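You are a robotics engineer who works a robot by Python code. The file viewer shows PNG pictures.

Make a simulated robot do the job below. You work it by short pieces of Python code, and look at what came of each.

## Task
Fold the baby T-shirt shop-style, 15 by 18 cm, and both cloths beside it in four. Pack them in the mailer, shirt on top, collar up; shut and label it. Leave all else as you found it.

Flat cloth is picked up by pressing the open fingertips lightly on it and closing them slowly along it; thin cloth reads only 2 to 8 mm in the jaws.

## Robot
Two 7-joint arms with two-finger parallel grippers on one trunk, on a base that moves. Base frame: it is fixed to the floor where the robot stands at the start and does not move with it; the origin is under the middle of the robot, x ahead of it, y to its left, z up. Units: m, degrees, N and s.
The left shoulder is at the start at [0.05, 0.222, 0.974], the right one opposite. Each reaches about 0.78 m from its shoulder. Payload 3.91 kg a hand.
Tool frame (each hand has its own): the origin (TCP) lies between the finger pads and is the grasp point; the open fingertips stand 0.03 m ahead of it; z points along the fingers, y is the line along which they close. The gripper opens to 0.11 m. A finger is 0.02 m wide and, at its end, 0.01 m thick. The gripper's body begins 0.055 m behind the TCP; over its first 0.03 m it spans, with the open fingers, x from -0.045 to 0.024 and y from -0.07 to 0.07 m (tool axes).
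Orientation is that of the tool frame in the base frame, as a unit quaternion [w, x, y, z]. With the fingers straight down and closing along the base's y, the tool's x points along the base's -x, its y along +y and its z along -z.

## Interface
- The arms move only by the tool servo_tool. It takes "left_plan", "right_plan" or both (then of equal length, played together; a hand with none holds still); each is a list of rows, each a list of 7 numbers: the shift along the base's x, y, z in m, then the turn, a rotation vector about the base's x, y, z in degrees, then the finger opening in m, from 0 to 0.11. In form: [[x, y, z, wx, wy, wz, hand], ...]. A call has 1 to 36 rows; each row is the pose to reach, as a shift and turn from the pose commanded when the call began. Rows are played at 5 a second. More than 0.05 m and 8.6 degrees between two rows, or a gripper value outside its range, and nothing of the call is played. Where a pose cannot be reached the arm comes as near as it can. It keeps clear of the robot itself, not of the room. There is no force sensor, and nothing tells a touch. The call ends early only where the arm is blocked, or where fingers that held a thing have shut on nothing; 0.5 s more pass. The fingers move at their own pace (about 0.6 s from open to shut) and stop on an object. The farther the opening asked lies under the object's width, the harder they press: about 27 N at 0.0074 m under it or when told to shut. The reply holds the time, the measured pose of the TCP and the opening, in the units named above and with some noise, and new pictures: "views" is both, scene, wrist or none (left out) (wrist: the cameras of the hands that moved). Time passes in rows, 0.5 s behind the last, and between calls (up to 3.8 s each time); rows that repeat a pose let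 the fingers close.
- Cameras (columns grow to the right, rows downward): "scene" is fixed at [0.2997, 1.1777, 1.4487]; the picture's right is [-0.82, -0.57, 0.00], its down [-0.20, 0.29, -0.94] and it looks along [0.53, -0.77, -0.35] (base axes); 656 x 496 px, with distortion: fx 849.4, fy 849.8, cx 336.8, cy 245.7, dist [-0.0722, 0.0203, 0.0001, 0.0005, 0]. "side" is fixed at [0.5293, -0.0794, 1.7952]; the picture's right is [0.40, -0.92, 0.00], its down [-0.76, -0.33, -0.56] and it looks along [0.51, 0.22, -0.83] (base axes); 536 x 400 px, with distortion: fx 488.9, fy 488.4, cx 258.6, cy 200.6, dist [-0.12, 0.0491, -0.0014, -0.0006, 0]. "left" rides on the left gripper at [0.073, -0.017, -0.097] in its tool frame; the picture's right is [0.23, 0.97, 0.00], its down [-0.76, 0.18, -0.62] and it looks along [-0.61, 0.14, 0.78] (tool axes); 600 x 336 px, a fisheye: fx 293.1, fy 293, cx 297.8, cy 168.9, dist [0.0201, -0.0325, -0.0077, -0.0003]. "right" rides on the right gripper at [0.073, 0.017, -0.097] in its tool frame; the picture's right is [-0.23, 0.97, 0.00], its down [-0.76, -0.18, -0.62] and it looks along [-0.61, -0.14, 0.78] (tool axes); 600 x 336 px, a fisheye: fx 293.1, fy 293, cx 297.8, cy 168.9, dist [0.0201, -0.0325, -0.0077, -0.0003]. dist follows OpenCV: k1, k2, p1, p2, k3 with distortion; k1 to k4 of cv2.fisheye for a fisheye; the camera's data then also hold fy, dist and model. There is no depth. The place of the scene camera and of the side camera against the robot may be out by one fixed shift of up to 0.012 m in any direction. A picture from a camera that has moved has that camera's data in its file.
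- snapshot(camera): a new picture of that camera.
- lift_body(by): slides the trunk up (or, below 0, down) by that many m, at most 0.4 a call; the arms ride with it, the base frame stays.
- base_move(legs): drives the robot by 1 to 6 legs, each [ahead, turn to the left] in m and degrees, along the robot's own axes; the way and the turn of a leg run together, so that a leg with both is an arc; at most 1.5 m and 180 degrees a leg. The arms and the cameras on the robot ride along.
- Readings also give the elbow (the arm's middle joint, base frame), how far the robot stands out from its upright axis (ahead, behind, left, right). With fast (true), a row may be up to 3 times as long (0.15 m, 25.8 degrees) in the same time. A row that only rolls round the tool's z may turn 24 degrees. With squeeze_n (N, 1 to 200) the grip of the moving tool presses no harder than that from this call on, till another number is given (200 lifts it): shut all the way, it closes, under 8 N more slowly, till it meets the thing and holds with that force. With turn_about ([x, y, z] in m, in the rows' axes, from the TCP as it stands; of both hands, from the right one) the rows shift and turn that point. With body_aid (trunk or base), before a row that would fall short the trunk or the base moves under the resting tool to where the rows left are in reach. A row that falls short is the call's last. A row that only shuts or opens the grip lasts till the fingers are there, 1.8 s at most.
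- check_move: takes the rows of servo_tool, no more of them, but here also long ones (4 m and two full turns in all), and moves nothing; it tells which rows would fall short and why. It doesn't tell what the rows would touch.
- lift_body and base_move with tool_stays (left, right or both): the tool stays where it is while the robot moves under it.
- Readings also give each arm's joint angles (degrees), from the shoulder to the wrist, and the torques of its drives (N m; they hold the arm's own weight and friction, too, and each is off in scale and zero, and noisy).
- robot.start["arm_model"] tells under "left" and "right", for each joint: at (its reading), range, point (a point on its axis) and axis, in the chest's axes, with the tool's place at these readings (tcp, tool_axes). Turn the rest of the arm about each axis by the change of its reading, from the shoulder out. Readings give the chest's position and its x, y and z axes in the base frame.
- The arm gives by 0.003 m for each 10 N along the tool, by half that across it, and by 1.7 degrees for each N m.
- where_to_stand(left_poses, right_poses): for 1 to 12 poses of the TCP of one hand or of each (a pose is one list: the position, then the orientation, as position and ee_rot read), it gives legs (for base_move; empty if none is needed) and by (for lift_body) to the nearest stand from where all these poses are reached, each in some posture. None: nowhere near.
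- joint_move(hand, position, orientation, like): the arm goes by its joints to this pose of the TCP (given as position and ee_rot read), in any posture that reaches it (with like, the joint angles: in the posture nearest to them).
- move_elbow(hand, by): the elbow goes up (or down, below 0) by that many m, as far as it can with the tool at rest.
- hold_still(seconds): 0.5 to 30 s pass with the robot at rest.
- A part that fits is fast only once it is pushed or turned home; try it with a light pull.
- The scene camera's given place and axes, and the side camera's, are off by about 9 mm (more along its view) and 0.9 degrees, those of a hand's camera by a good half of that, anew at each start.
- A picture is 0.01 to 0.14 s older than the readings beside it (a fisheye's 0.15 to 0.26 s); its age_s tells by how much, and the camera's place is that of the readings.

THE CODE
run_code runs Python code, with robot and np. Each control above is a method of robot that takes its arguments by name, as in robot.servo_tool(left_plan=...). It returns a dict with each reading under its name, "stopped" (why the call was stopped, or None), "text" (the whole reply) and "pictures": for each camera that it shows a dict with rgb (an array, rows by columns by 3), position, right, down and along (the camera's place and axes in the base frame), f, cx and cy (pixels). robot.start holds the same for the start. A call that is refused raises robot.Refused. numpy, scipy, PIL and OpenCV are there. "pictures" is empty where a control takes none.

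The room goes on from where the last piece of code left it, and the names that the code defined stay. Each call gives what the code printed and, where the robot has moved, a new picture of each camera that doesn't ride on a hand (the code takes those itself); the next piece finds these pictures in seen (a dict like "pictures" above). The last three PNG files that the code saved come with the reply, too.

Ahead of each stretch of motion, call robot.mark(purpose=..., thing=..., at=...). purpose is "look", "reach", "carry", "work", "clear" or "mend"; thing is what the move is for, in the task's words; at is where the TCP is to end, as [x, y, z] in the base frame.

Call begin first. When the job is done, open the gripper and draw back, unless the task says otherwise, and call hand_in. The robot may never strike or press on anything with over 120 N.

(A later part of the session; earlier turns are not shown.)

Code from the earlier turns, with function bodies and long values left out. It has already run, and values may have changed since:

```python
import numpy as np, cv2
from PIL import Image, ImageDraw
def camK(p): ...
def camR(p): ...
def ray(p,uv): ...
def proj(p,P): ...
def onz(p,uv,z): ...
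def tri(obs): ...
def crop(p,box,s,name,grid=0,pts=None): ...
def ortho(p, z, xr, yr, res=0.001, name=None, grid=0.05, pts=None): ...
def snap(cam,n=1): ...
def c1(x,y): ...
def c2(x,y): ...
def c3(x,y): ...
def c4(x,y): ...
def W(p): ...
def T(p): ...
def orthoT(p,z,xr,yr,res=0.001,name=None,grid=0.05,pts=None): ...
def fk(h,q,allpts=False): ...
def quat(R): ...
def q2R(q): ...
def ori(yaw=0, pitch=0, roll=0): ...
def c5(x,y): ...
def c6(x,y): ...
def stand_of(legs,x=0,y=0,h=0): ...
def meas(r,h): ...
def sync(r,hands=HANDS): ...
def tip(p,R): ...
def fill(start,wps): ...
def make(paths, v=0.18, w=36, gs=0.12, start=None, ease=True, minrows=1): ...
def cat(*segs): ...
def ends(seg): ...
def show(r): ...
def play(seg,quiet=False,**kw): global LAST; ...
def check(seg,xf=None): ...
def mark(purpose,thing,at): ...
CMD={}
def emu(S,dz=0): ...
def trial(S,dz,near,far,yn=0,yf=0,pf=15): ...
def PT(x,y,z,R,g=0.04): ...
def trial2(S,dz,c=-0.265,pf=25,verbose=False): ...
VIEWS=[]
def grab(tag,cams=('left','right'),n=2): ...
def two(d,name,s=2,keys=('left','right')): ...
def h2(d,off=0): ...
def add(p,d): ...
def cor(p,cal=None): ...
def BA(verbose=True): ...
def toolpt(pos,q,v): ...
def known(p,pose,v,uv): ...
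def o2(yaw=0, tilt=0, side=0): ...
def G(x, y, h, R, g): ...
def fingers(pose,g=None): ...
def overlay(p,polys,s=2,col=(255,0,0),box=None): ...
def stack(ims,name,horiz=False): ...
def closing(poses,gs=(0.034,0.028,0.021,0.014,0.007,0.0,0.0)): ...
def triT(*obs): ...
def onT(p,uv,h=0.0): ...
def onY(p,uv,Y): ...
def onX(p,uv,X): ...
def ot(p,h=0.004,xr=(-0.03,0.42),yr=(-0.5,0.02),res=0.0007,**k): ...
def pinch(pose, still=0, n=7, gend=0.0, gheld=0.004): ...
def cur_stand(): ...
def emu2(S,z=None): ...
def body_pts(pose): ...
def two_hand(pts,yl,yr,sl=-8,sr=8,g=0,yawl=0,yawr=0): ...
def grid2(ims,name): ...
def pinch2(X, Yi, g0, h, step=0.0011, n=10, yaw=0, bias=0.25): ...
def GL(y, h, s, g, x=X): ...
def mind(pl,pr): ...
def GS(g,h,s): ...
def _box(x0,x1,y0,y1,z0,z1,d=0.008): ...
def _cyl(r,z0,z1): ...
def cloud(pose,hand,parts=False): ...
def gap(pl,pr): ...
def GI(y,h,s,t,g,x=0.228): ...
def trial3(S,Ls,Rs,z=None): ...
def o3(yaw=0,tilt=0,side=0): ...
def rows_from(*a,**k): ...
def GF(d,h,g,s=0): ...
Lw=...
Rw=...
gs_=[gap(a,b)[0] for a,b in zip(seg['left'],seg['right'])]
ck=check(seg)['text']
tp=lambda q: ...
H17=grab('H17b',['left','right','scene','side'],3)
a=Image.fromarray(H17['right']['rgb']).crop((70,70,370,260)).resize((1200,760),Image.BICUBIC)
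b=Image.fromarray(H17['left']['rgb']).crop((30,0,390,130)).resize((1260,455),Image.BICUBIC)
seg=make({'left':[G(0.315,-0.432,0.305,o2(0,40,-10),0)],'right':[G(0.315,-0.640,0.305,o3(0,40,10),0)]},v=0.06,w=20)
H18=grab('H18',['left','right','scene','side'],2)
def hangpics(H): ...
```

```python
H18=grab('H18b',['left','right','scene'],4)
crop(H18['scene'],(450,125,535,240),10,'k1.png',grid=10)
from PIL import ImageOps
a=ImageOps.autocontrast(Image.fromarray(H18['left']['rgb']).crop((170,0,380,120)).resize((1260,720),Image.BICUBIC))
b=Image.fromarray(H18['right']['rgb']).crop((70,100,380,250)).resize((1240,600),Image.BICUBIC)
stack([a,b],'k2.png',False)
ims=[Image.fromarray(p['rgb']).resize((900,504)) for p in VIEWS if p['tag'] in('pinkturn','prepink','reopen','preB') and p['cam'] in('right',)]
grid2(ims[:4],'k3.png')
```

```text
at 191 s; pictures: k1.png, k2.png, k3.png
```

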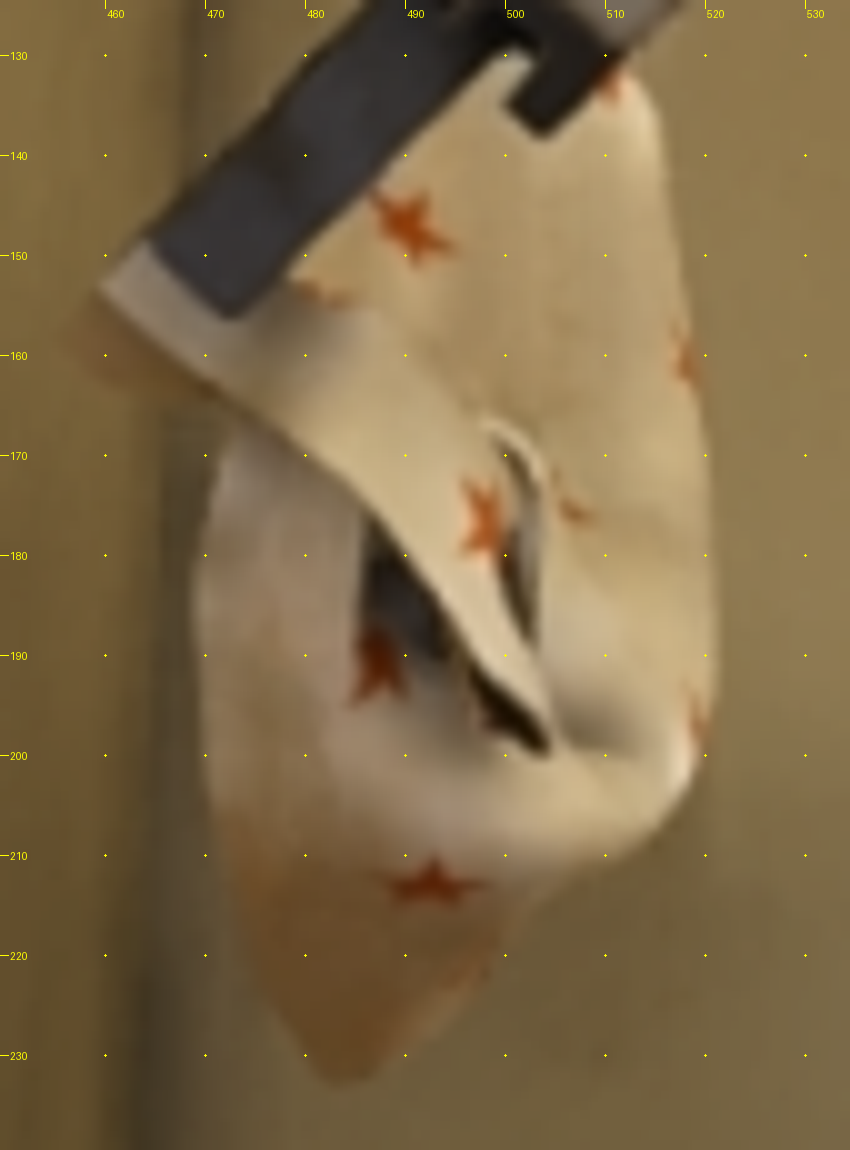

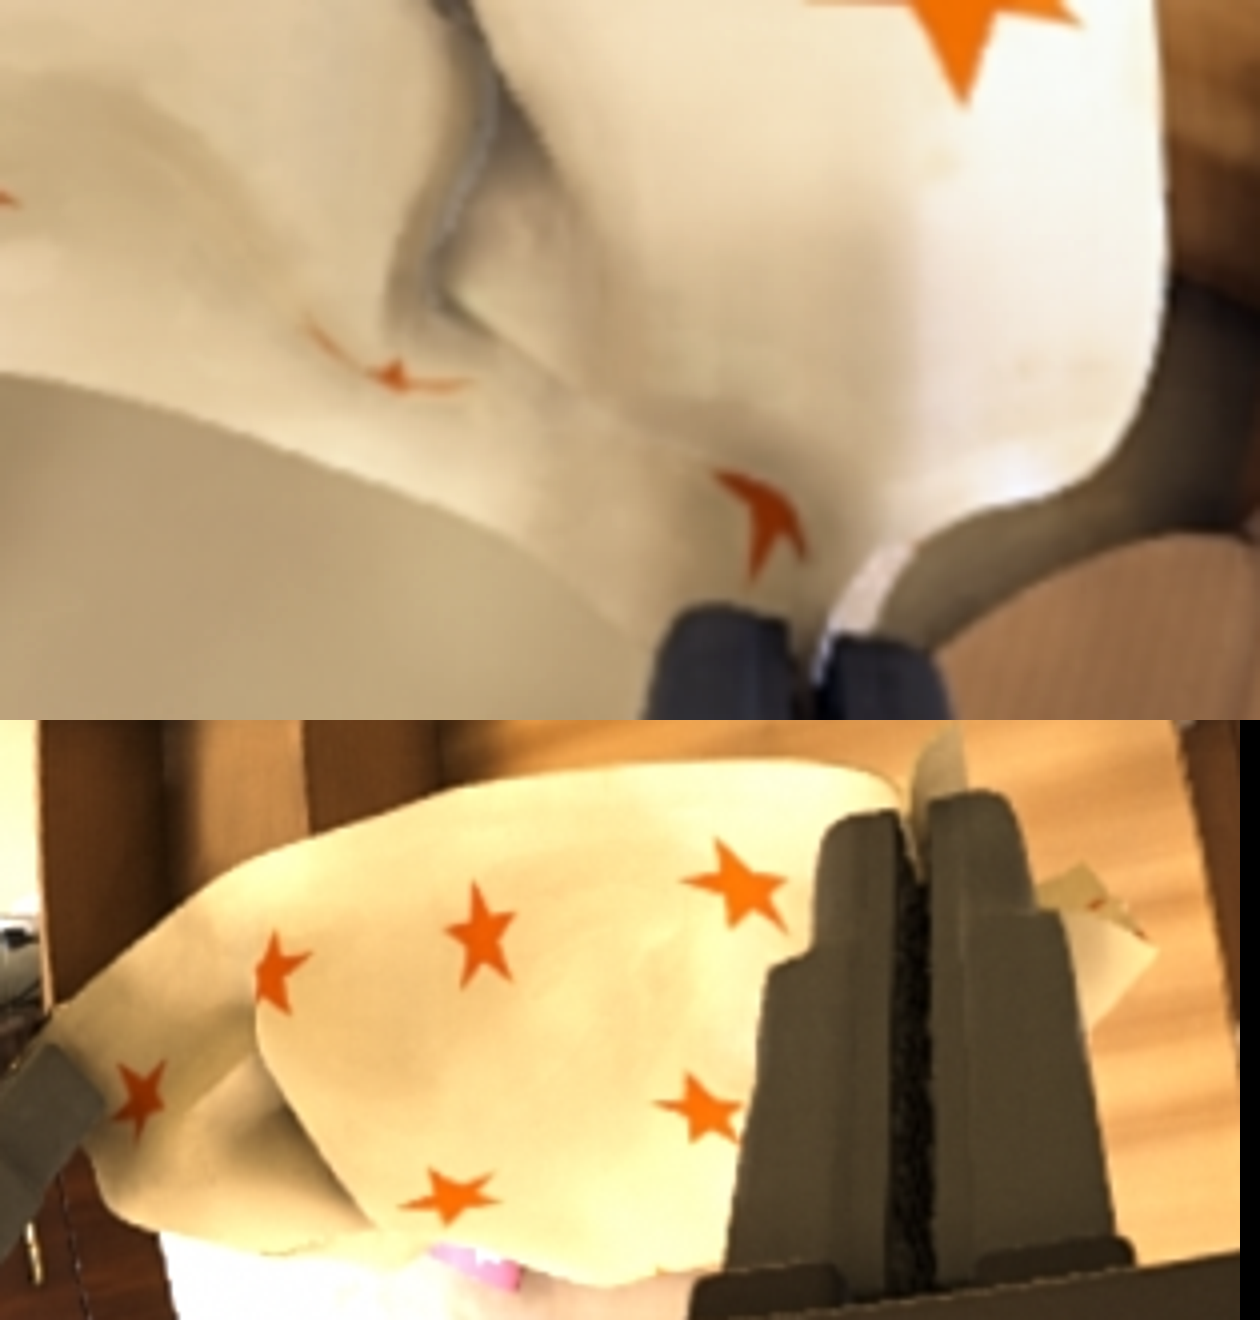

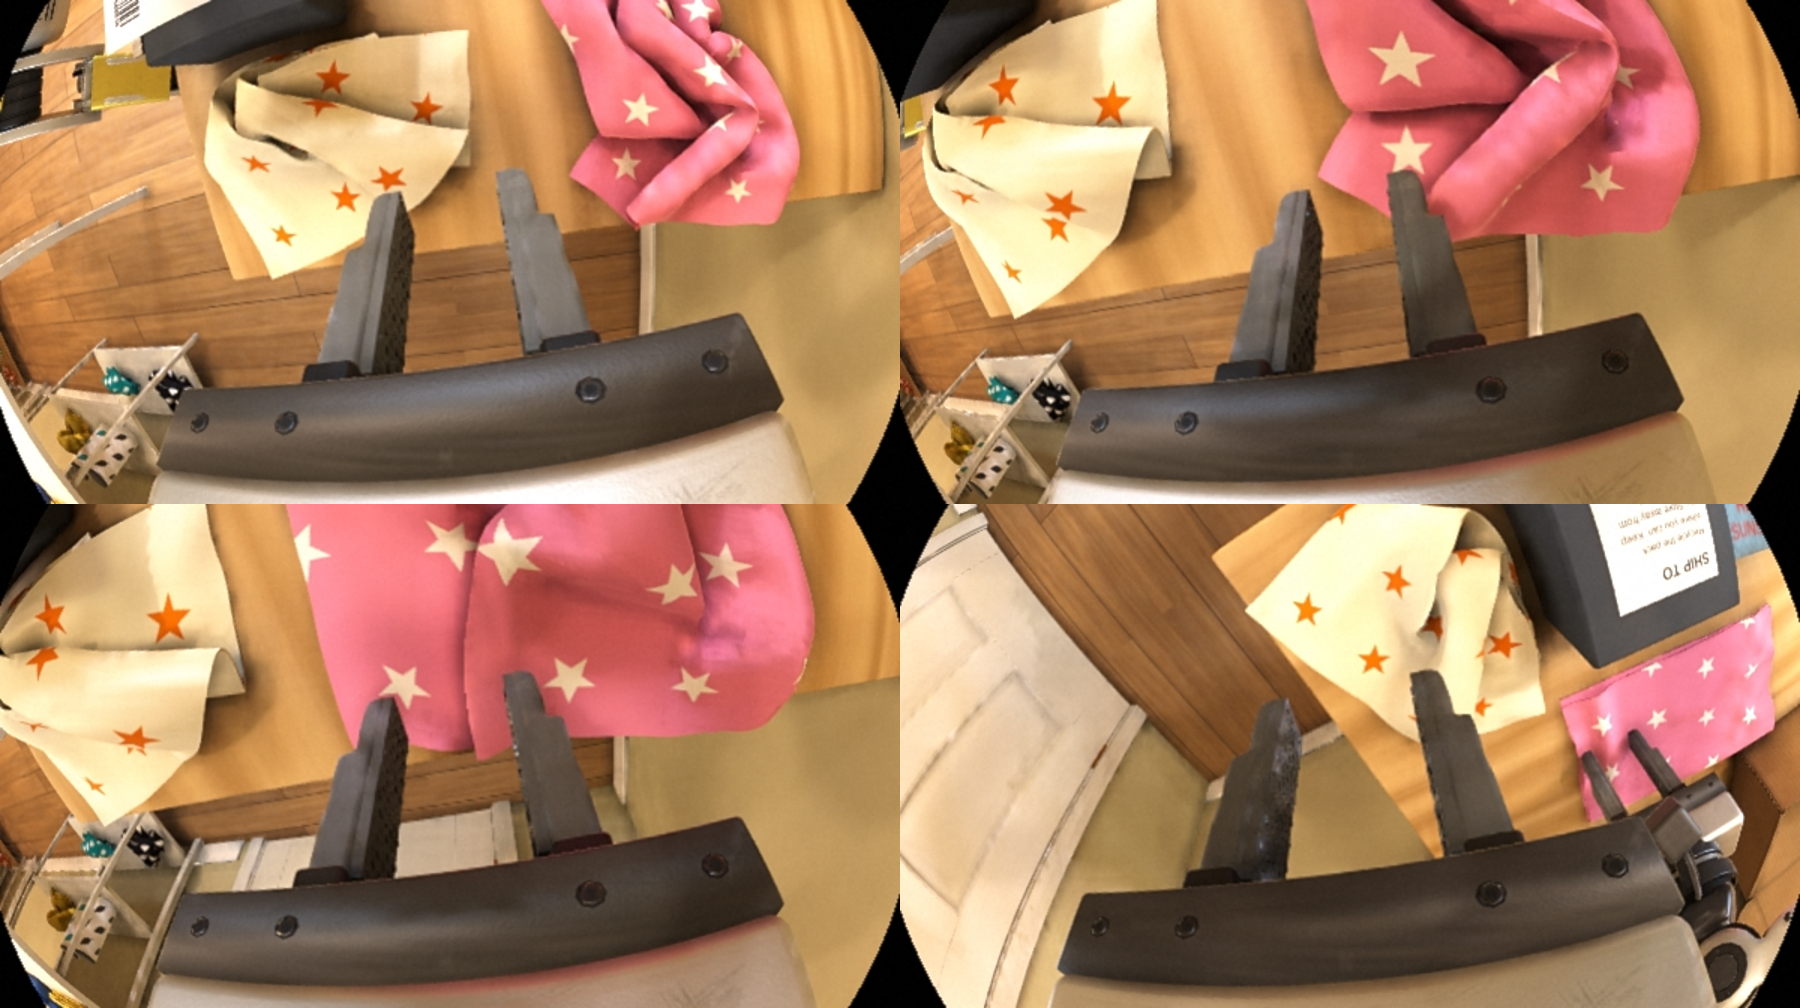

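```python
L_,R_=H18['left'],H18['right']
S={'s2':((91.5,16),(255,141.5)),'s3':((158,29.5),(190,154)),'s4':((236,62),(139,163)),'s5':((297,86),(105,194))}
P={}
for k,(a,b) in S.items():
    P[k],e=triT((L_,a),(R_,b)); print(k,P[k],e)
ks=list(P); print([np.linalg.norm(P[a]-P[b]).round(4) for a,b in zip(ks,ks[1:])])
# top edge: intersect the rays of edge pixels of both hand cameras
eL=np.array([(42,53),(70,53),(100,55),(130,58),(160,61),(185,66),(210,76),(235,84),(258,92),(275,104)],float)
eR=np.array([(292,118),(283,112),(260,110),(230,111),(200,114),(180,118),(160,126),(135,134),(118,144),(100,157),(82,172)],float)
from scipy.interpolate import interp1d
fR=interp1d(np.arange(len(eR)),eR,axis=0); E=[]
for a in eL:
    best=min(((triT((L_,a),(R_,fR(t)))) for t in np.linspace(0,len(eR)-1,120)),key=lambda x:x[1].sum())
    E.append(best[0]); print(best)
E=np.array(E); print('len',np.linalg.norm(np.diff(E,axis=0),axis=1).sum(),'chord',np.linalg.norm(E[0]-E[-1]))
```

```text
s2 [ 0.3225 -0.599   1.0624] [0.8 0.8]
s3 [ 0.3262 -0.5403  1.0589] [1.6 1.6]
s4 [ 0.3301 -0.4824  1.0623] [2.6 2.6]
s5 [ 0.3088 -0.4417  1.0758] [2.1 2.1]
[np.float64(0.0589), np.float64(0.0581), np.float64(0.0479)]
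(array([ 0.3279, -0.6336,  1.0982]), array([0., 0.]))
(array([ 0.3363, -0.609 ,  1.0895]), array([0., 0.]))
(array([ 0.3428, -0.584 ,  1.0823]), array([0., 0.]))
(array([ 0.3478, -0.5605,  1.0761]), array([0.1, 0.1]))
(array([ 0.3507, -0.5379,  1.0705]), array([0.2, 0.2]))
(array([ 0.3512, -0.5185,  1.0683]), array([0.1, 0.1]))
(array([ 0.3518, -0.4985,  1.0693]), array([0.3, 0.3]))
(array([ 0.3501, -0.4795,  1.0701]), array([0., 0.]))
(array([ 0.3473, -0.4626,  1.0714]), array([0., 0.]))
(array([ 0.3422, -0.4492,  1.0774]), array([0.2, 0.2]))
len 0.19388373568367964 chord 0.18611955834892804
at 191 s; pictures: none, as the robot has not moved
```

```python
seg=make({'left':[G(0.315,-0.4185,0.305,o2(0,50,-14),0)],'right':[G(0.315,-0.6435,0.305,o3(0,50,14),0)]},v=0.05,w=20)
print(len(seg['left']),check(seg)['text'])
r=play(seg)
H19=grab('H19',['left','right','scene','side'],2)
hangpics(H19)
```

```text
4 every row is in reach
left tcp [ 0.2913 -0.415   1.1123] tip [ 0.3143 -0.4196  1.0936] err mm [-0.7 -1.2 -0.3] 0.3deg grip 0.0026 q [126.6, 19.0, -107.8, 105.1, 70.0, -77.9, 113.4] tau [8.55, 0.46, 2.43, -3.2, -0.35, -0.17, -0.11]
right tcp [ 0.2915 -0.6485  1.1121] tip [ 0.3144 -0.6438  1.0933] err mm [-0.5 -0.3 -0.5] 0.3deg grip 0.0026 q [109.5, 50.6, -94.5, 95.7, -92.9, 50.4, 39.0] tau [6.94, -0.12, 3.8, -0.21, -0.4, -0.53, -0.09]
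t 191.8 stopped None chest [-0.2091 -0.2996  1.113 ]
at 193 s; pictures: scene, side, k1.png, k2.png
```

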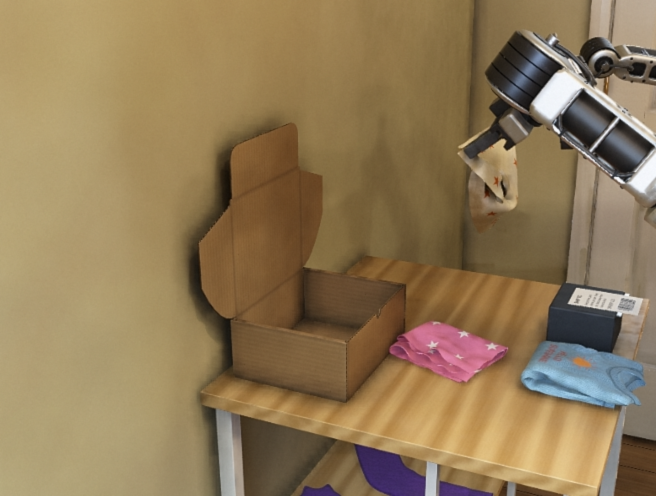

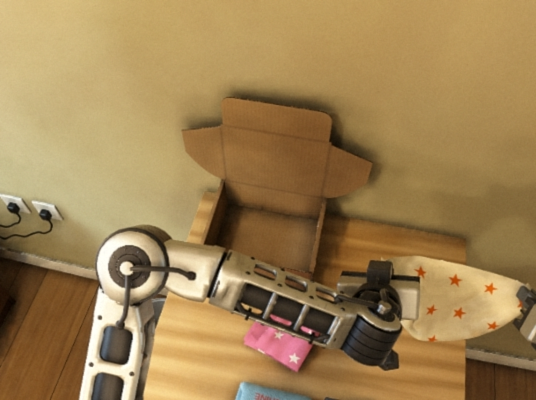

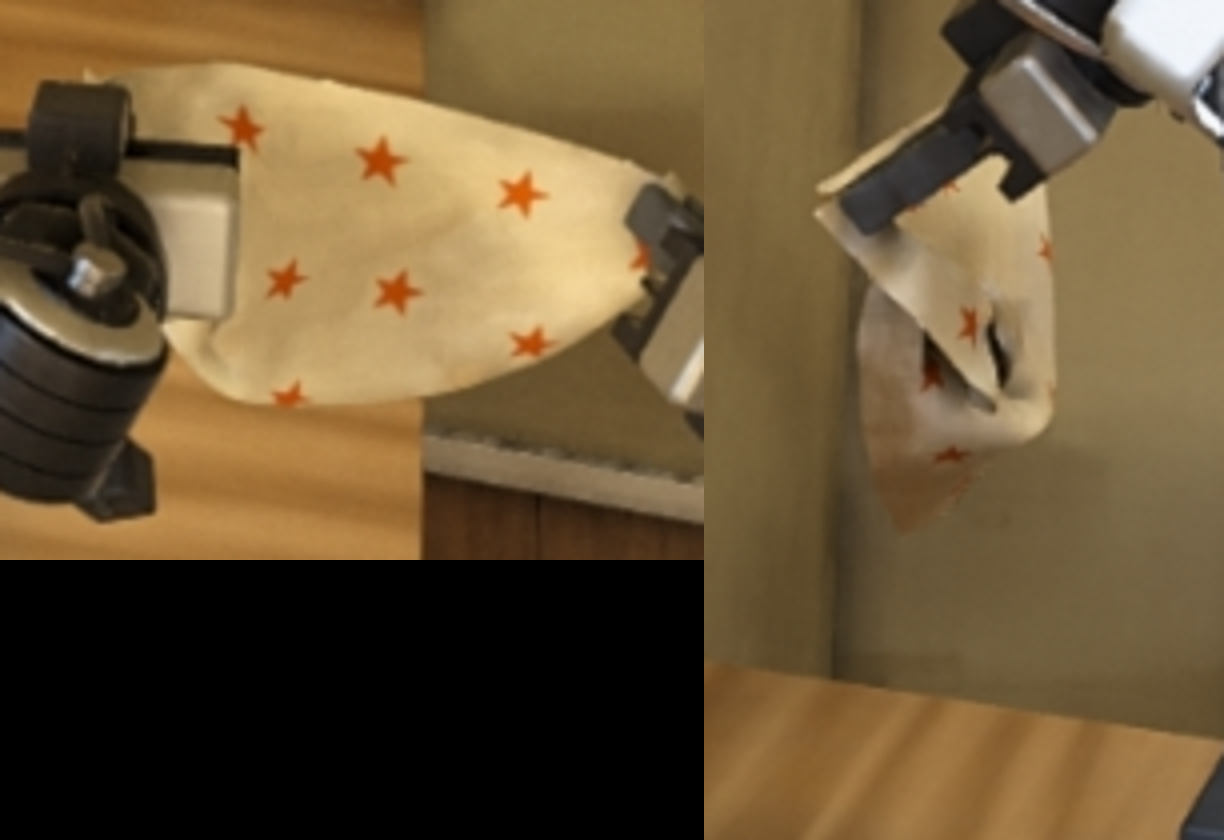

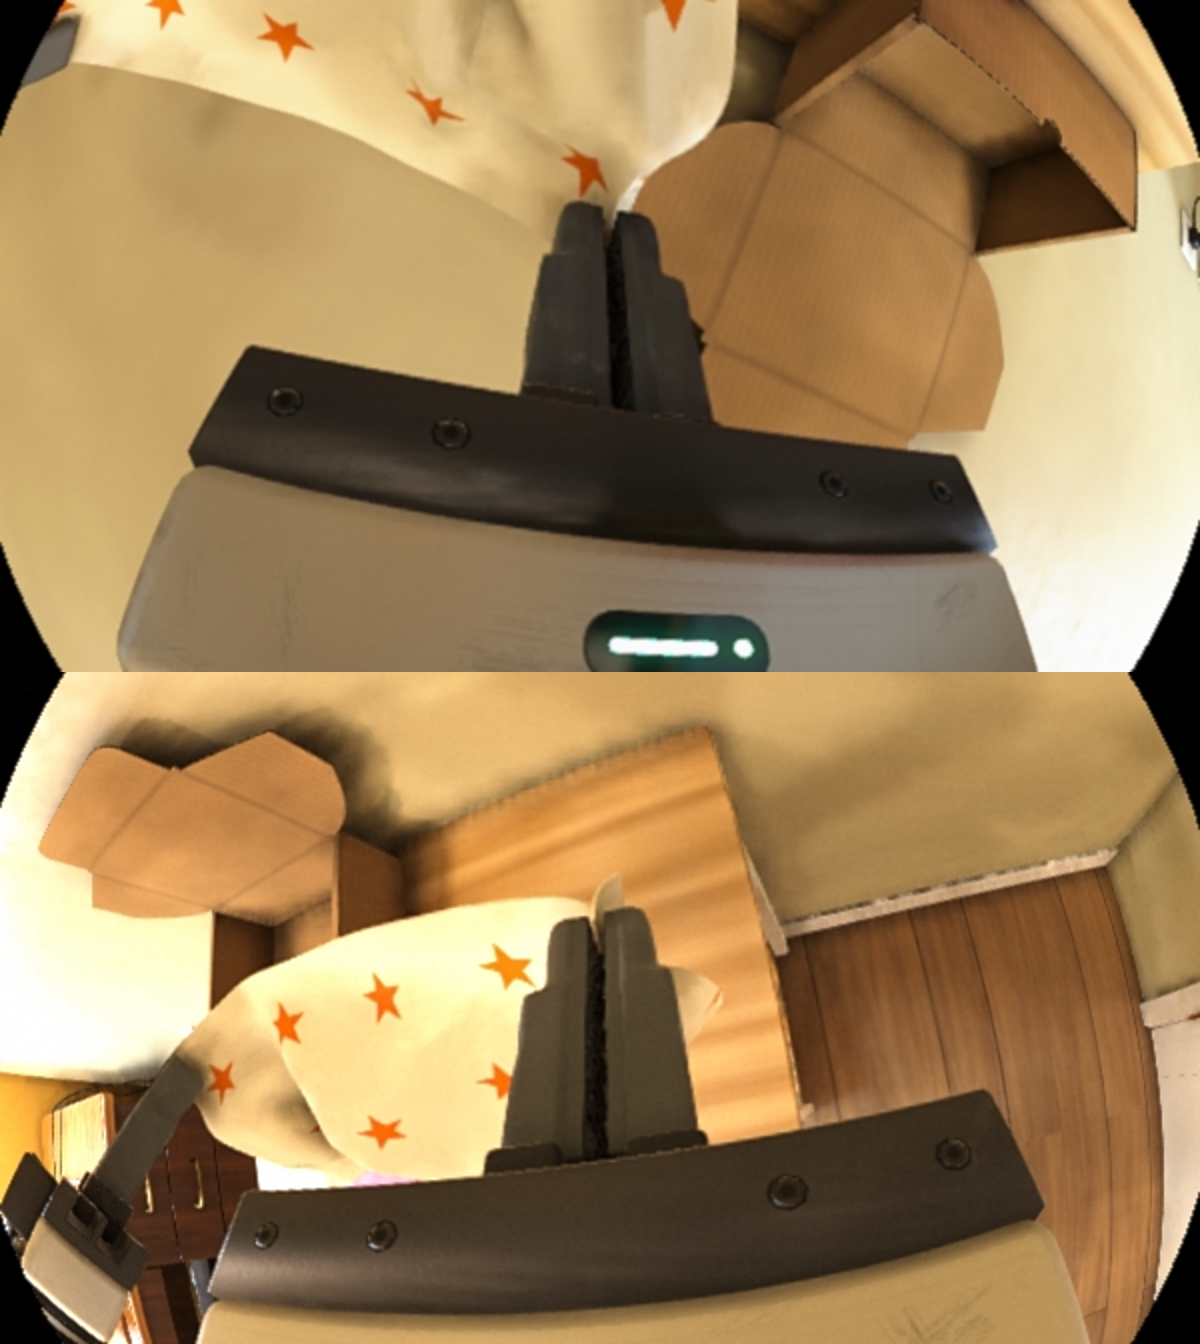

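```python
def HH(x,h,t,yl=-0.425,yr=-0.638,s=12): return G(x,yl,h,o2(0,t,-s),0),G(x,yr,h,o3(0,t,s),0)
d=[(0.015,0.015,46),(0.05,0.045,46),(-0.07,-0.025,46),(-0.07,-0.025,46),(0.05,0.045,46),(0.05,0.045,46),(-0.07,-0.025,46),(-0.07,-0.025,46),(0,0,46),(0,0,46)]
pp=[HH(0.315+a,0.305+b,t) for a,b,t in d]
seg={'left':[p[0] for p in pp],'right':[p[1] for p in pp]}
ck=check(seg)['text']; print(ck,gap(*pp[2]))
if ck.startswith('every'):
    r=play(seg,fast=True)
    H20=grab('H20',['left','right','scene','side'],2)
    hangpics(H20)
```

```text
every row is in reach (0.1228, 'rail', 'rail')
left tcp [ 0.2936 -0.4211  1.1131] tip [ 0.3152 -0.4254  1.0927] err mm [ 0.2 -0.4 -0.4] 0.1deg grip 0.0026 q [125.6, 18.0, -106.1, 100.8, 74.8, -78.1, 107.7] tau [8.71, -0.08, 2.59, -3.11, -0.47, -0.06, -0.07]
right tcp [ 0.2934 -0.642   1.1134] tip [ 0.3149 -0.6378  1.093 ] err mm [-0.1  0.3 -0.1] 0.2deg grip 0.0026 q [110.3, 47.6, -93.8, 93.0, -90.8, 55.4, 36.7] tau [7.24, -0.43, 4.09, -0.12, -0.5, -0.52, -0.02]
t 196.3 stopped None chest [-0.2088 -0.2993  1.1125]
at 200 s; pictures: scene, side, k1.png, k2.png
```

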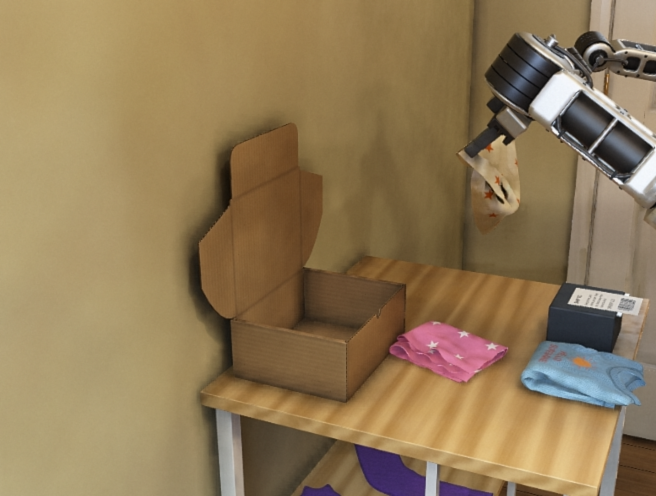

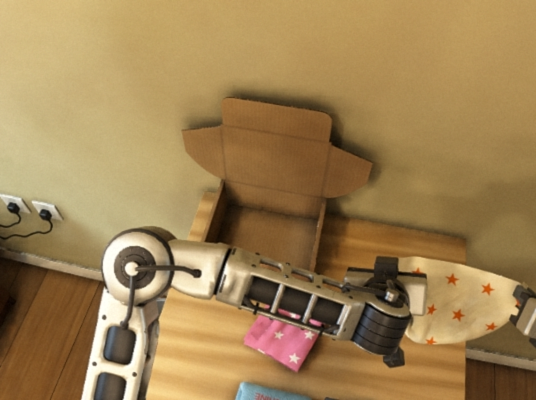

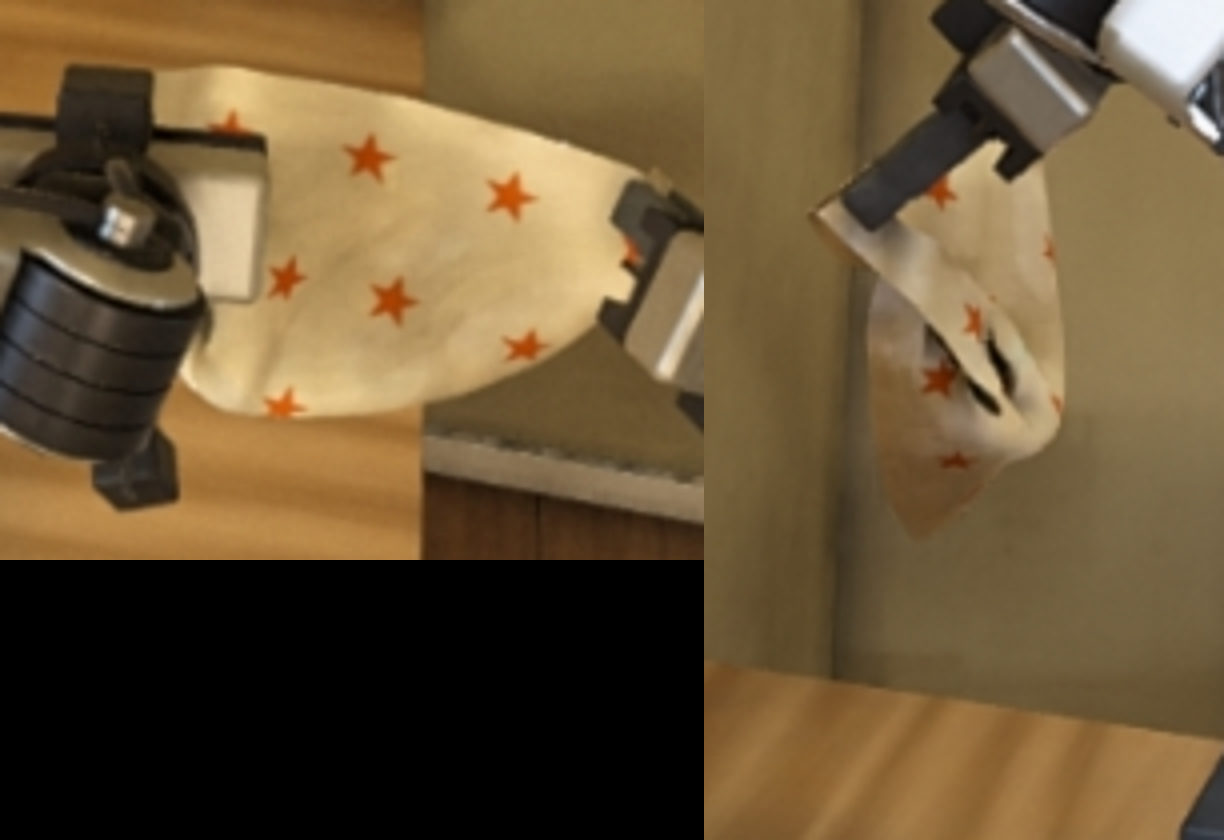

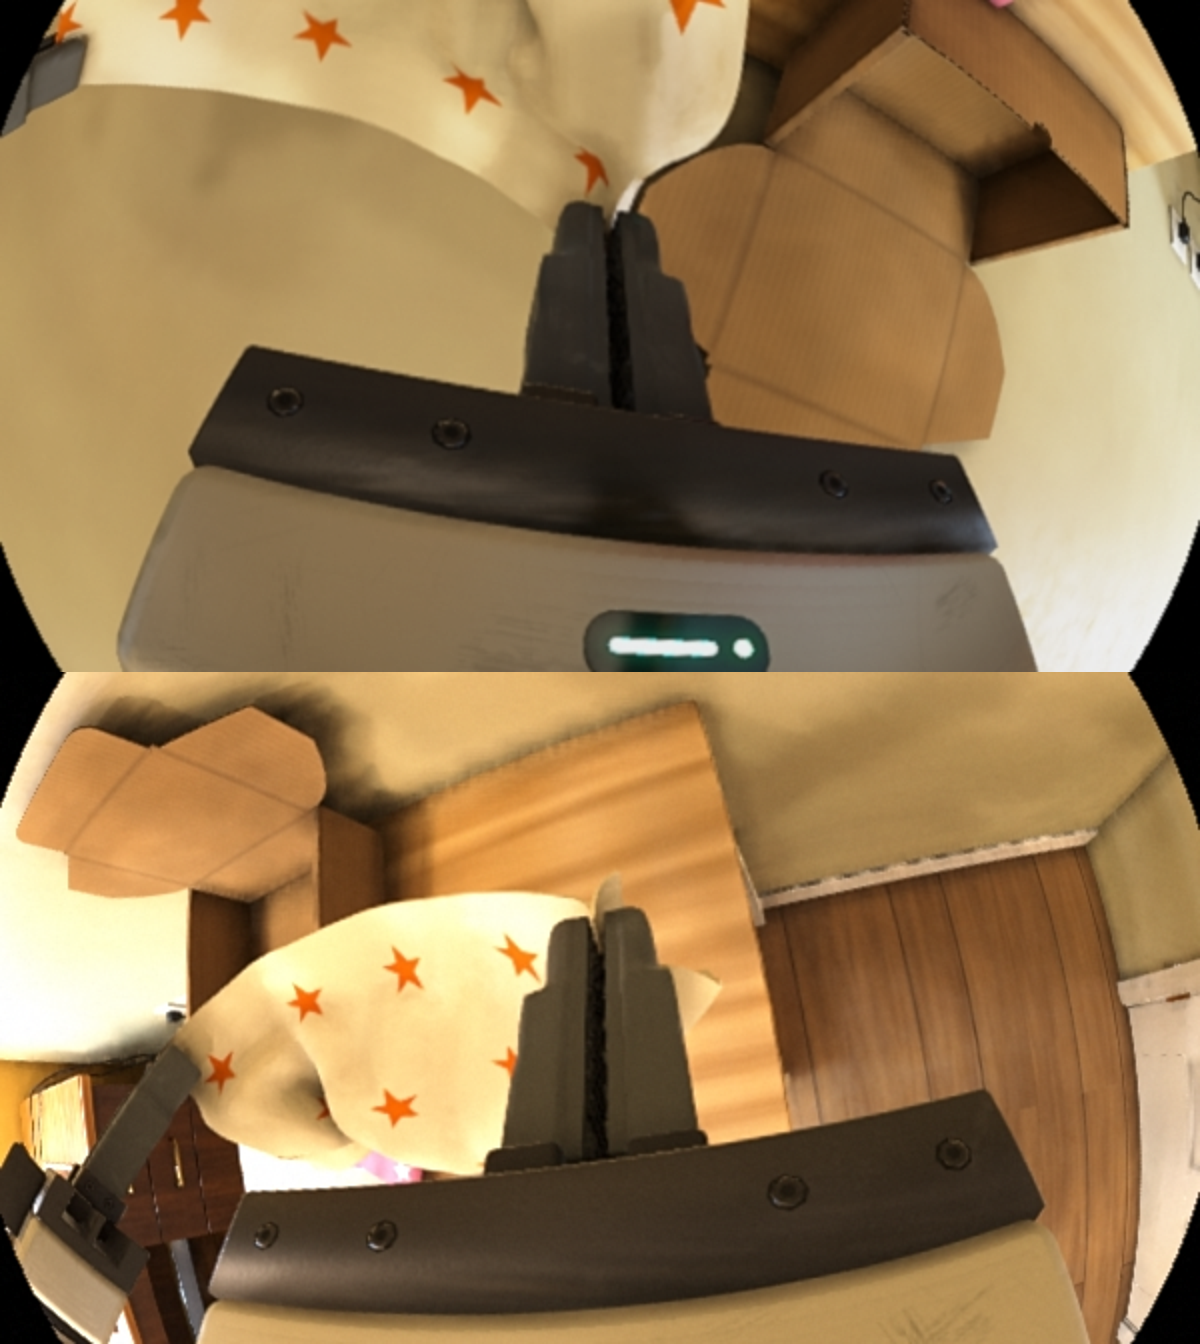

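```python
H20=grab('H20b',['left','right','scene','side'],4)
crop(H20['scene'],(450,125,535,240),10,'k1.png',grid=10)
crop(H20['side'],(380,245,536,360),8,'k2.png',grid=10)
crop(H20['right'],(80,95,380,260),4,'k3.png',grid=10)
print(triT((H20['right'],(360,157)),(H20['scene'],(484,234))))
print(T(H20['scene']['position']),T(H20['side']['position']),T(H20['right']['position']),T(H20['left']['position']))
```

```text
(array([ 0.3313, -0.6346,  0.8706]), array([3., 3.]))
[-0.0753  0.976   1.4487] [-0.0697 -0.3019  1.7952] [ 0.274  -0.6833  1.2267] [ 0.1716 -0.4359  1.1316]
at 200 s; pictures: k1.png, k2.png, k3.png
```

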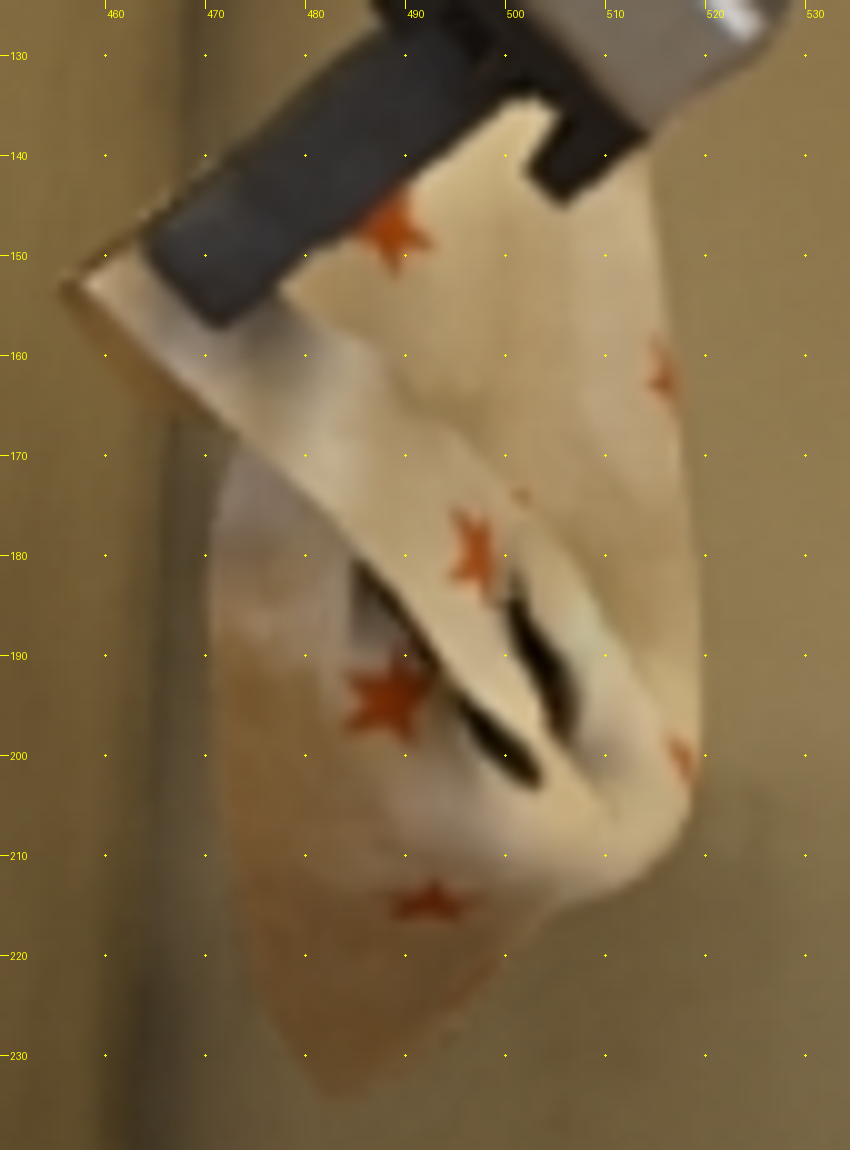

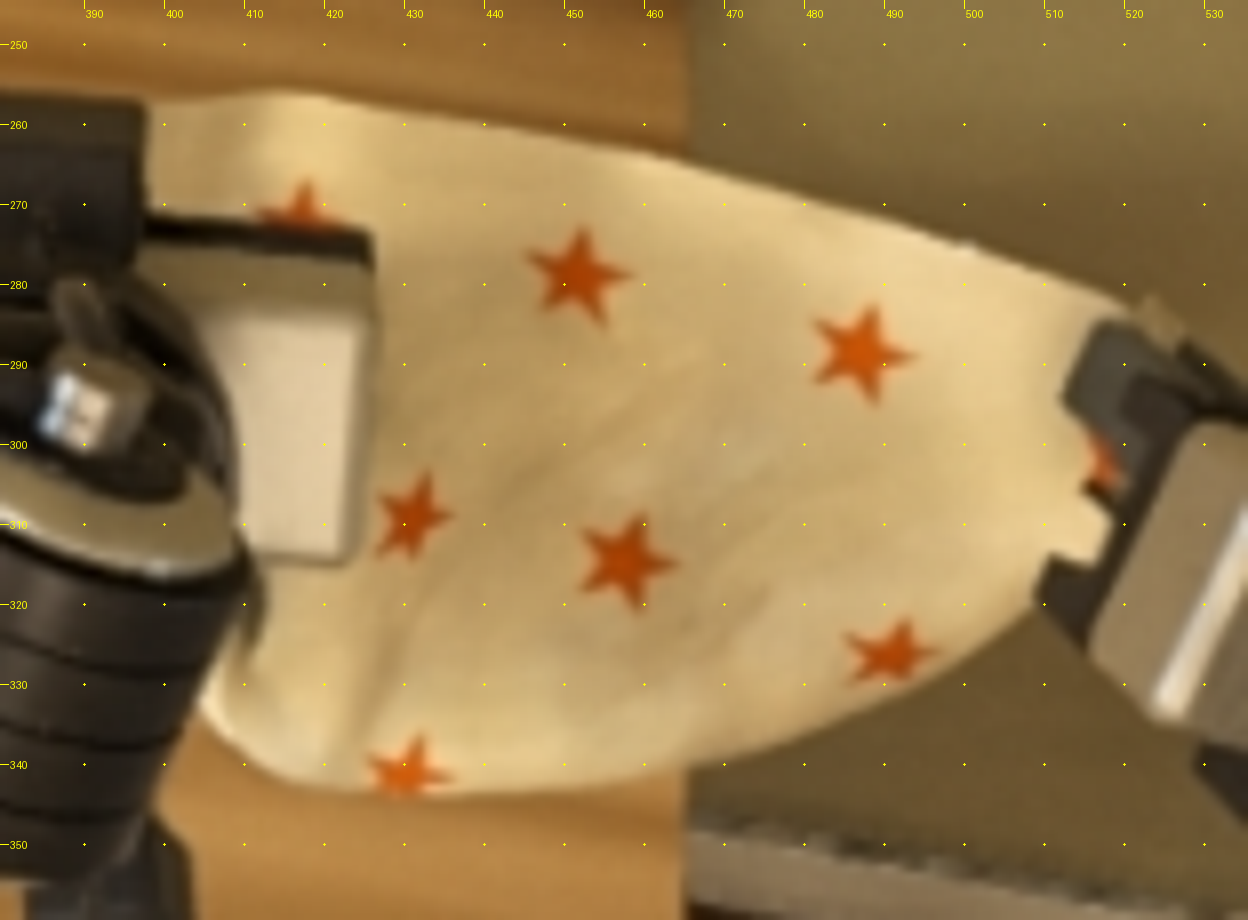

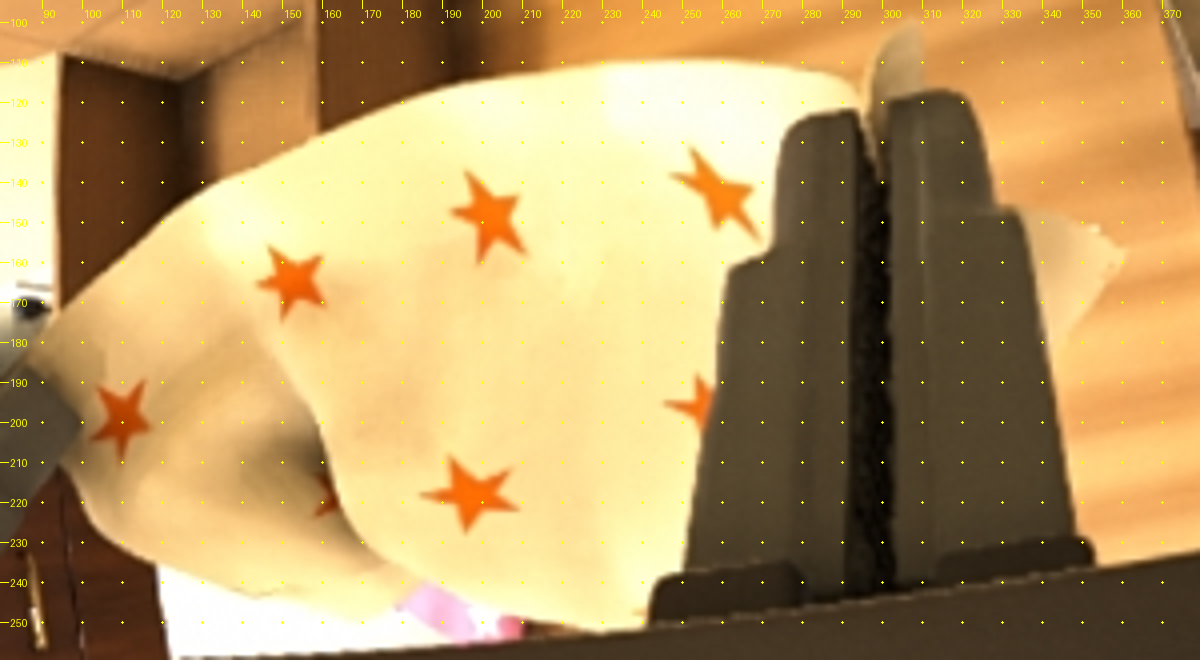

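```python
Lw=[G(0.305,-0.425,0.315,o2(0,46,-12),0),G(0.27,-0.43,0.335,o2(-15,46,-10),0)]
Rw=[G(0.305,-0.645,0.32,o3(0,44,14),0.03),G(0.30,-0.665,0.30,o3(0,25,35),0.04),G(0.30,-0.635,0.25,o3(0,10,60),0.045)]
sr=[G(0.315,-0.638,0.305,o3(0,46,12),0.02)]+make({'right':Rw},v=0.12,w=38,start={'right':G(0.315,-0.638,0.305,o3(0,46,12),0.02)})['right']
sl=[CMD['left']]*2+make({'left':Lw},v=0.07,w=20)['left']
m=max(len(sl),len(sr)); sl+=[sl[-1]]*(m-len(sl)); sr+=[sr[-1]]*(m-len(sr)); seg={'left':sl,'right':sr}
gs_=[gap(a,b)[0] for a,b in zip(sl,sr)]; ck=check(seg)['text']; print(m,gs_,ck)
if min(gs_)>0.02 and ck.startswith('every'):
    mark('mend','cream cloth',[0.295,-0.66,1.06])
    r=play(seg)
    H21=grab('H21',['left','right','scene','side'],2)
    hangpics(H21)
```

```text
11 [0.1228, 0.129, 0.1421, 0.1595, 0.1791, 0.1952, 0.1987, 0.1957, 0.192, 0.1868, 0.1834] every row is in reach
left tcp [ 0.25   -0.4211  1.1431] tip [ 0.2699 -0.4302  1.1225] err mm [-0.1 -0.2 -0.2] 0.2deg grip 0.0026 q [129.2, 23.5, -100.9, 108.4, 79.4, -74.2, 95.9] tau [7.42, -0.37, 2.62, -3.12, -0.41, 0.11, -0.13]
right tcp [ 0.294  -0.6602  1.0726] tip [ 0.2993 -0.6346  1.0579] err mm [-0.8  0.4 -0.2] 0.3deg grip 0.0435 q [92.6, 27.6, -79.1, 30.1, -38.1, 97.7, -0.6] tau [9.68, 1.34, 1.53, 1.95, 0.62, -0.03, -0.01]
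t 202.7 stopped None chest [-0.2091 -0.2994  1.1124]
at 208 s; pictures: scene, side, k1.png, k2.png
```

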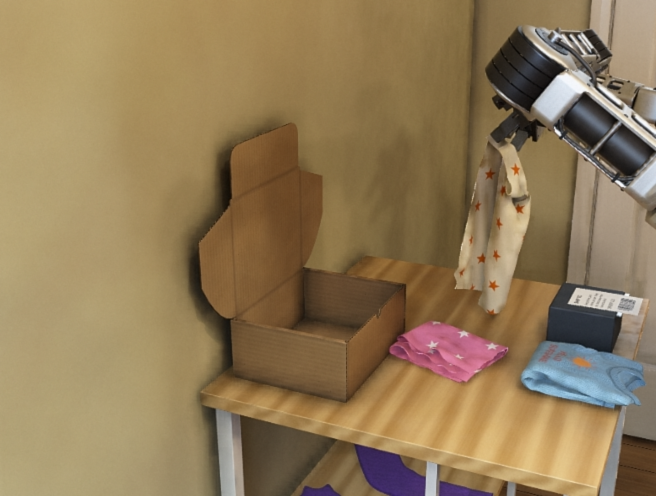

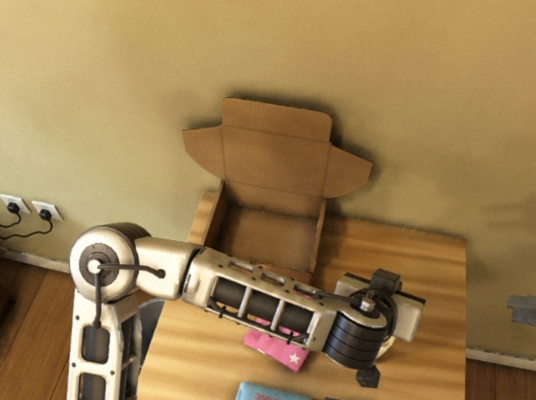

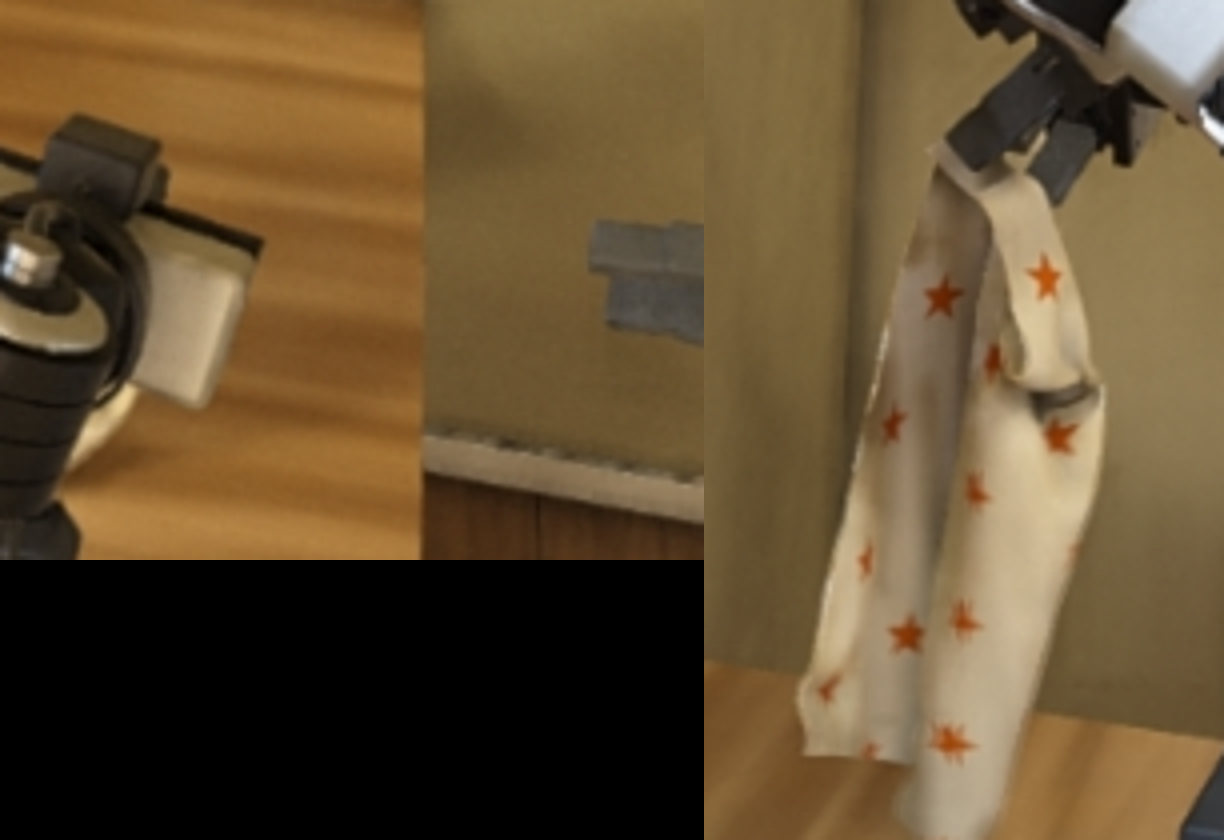

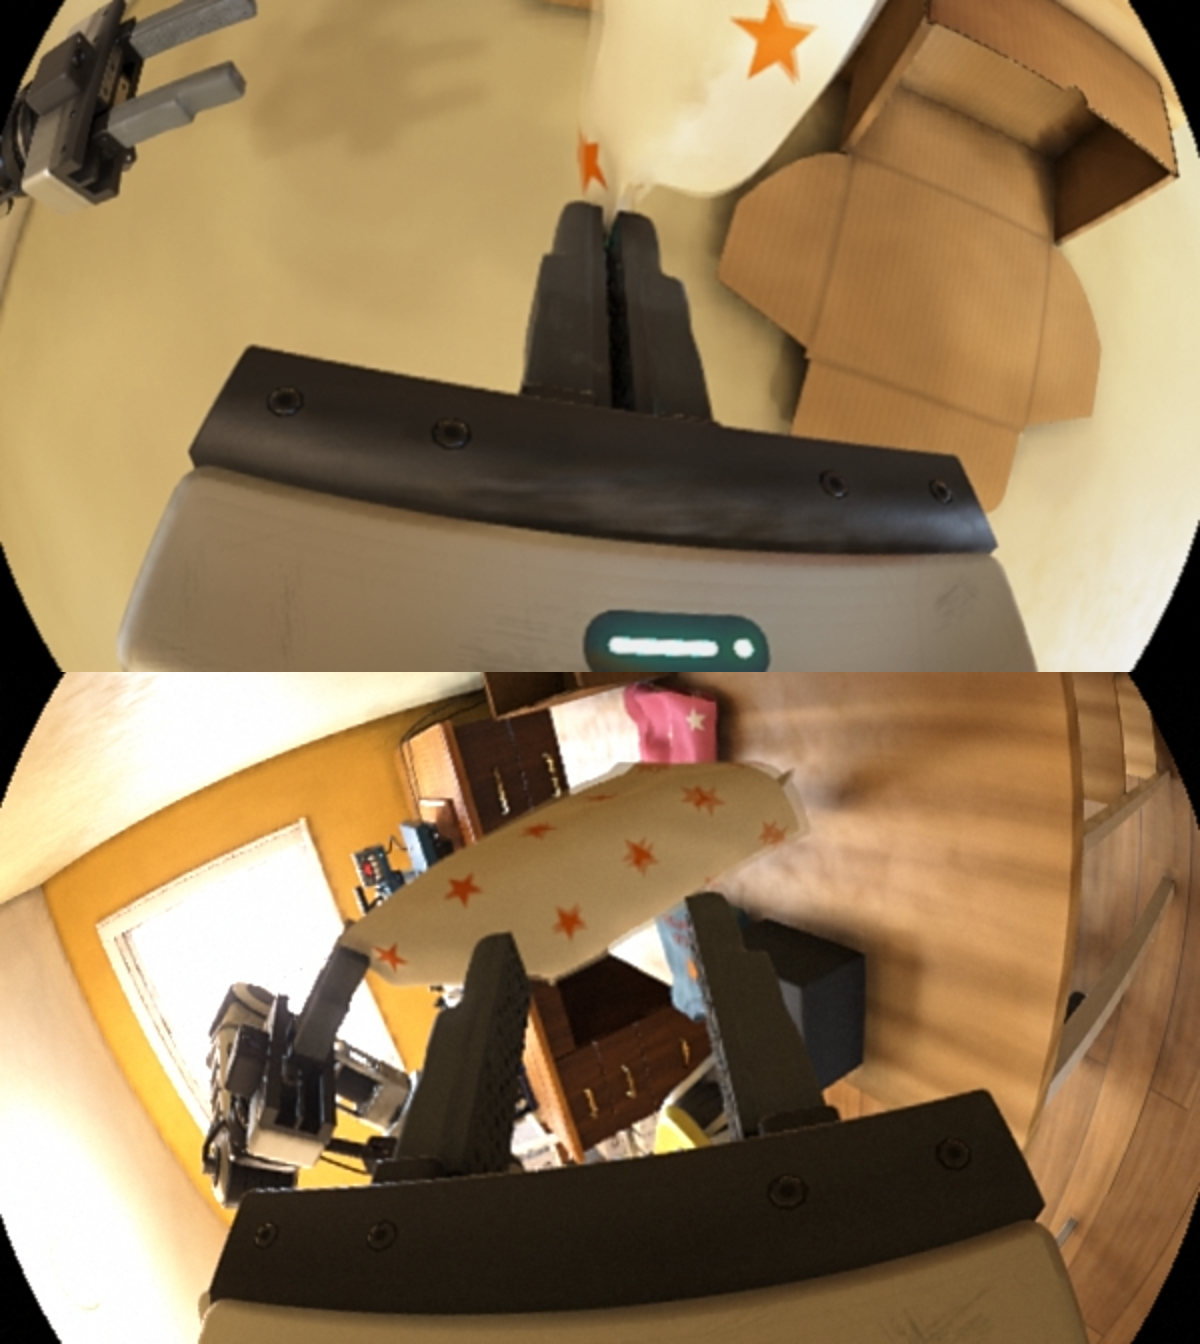

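```python
H21=grab('H21b',['left','right','scene'],5)
crop(H21['scene'],(460,115,545,225),11,'k1.png',grid=10)
crop(H21['scene'],(440,200,545,325),9,'k2.png',grid=10)
a=Image.fromarray(H21['right']['rgb']).crop((150,30,420,180)).resize((1350,750),Image.BICUBIC)
b=ImageOps.autocontrast(Image.fromarray(H21['left']['rgb']).crop((260,0,460,130)).resize((1000,650),Image.BICUBIC))
stack([a,b],'k3.png',False)
```

```text
at 210 s; pictures: k1.png, k2.png, k3.png
```

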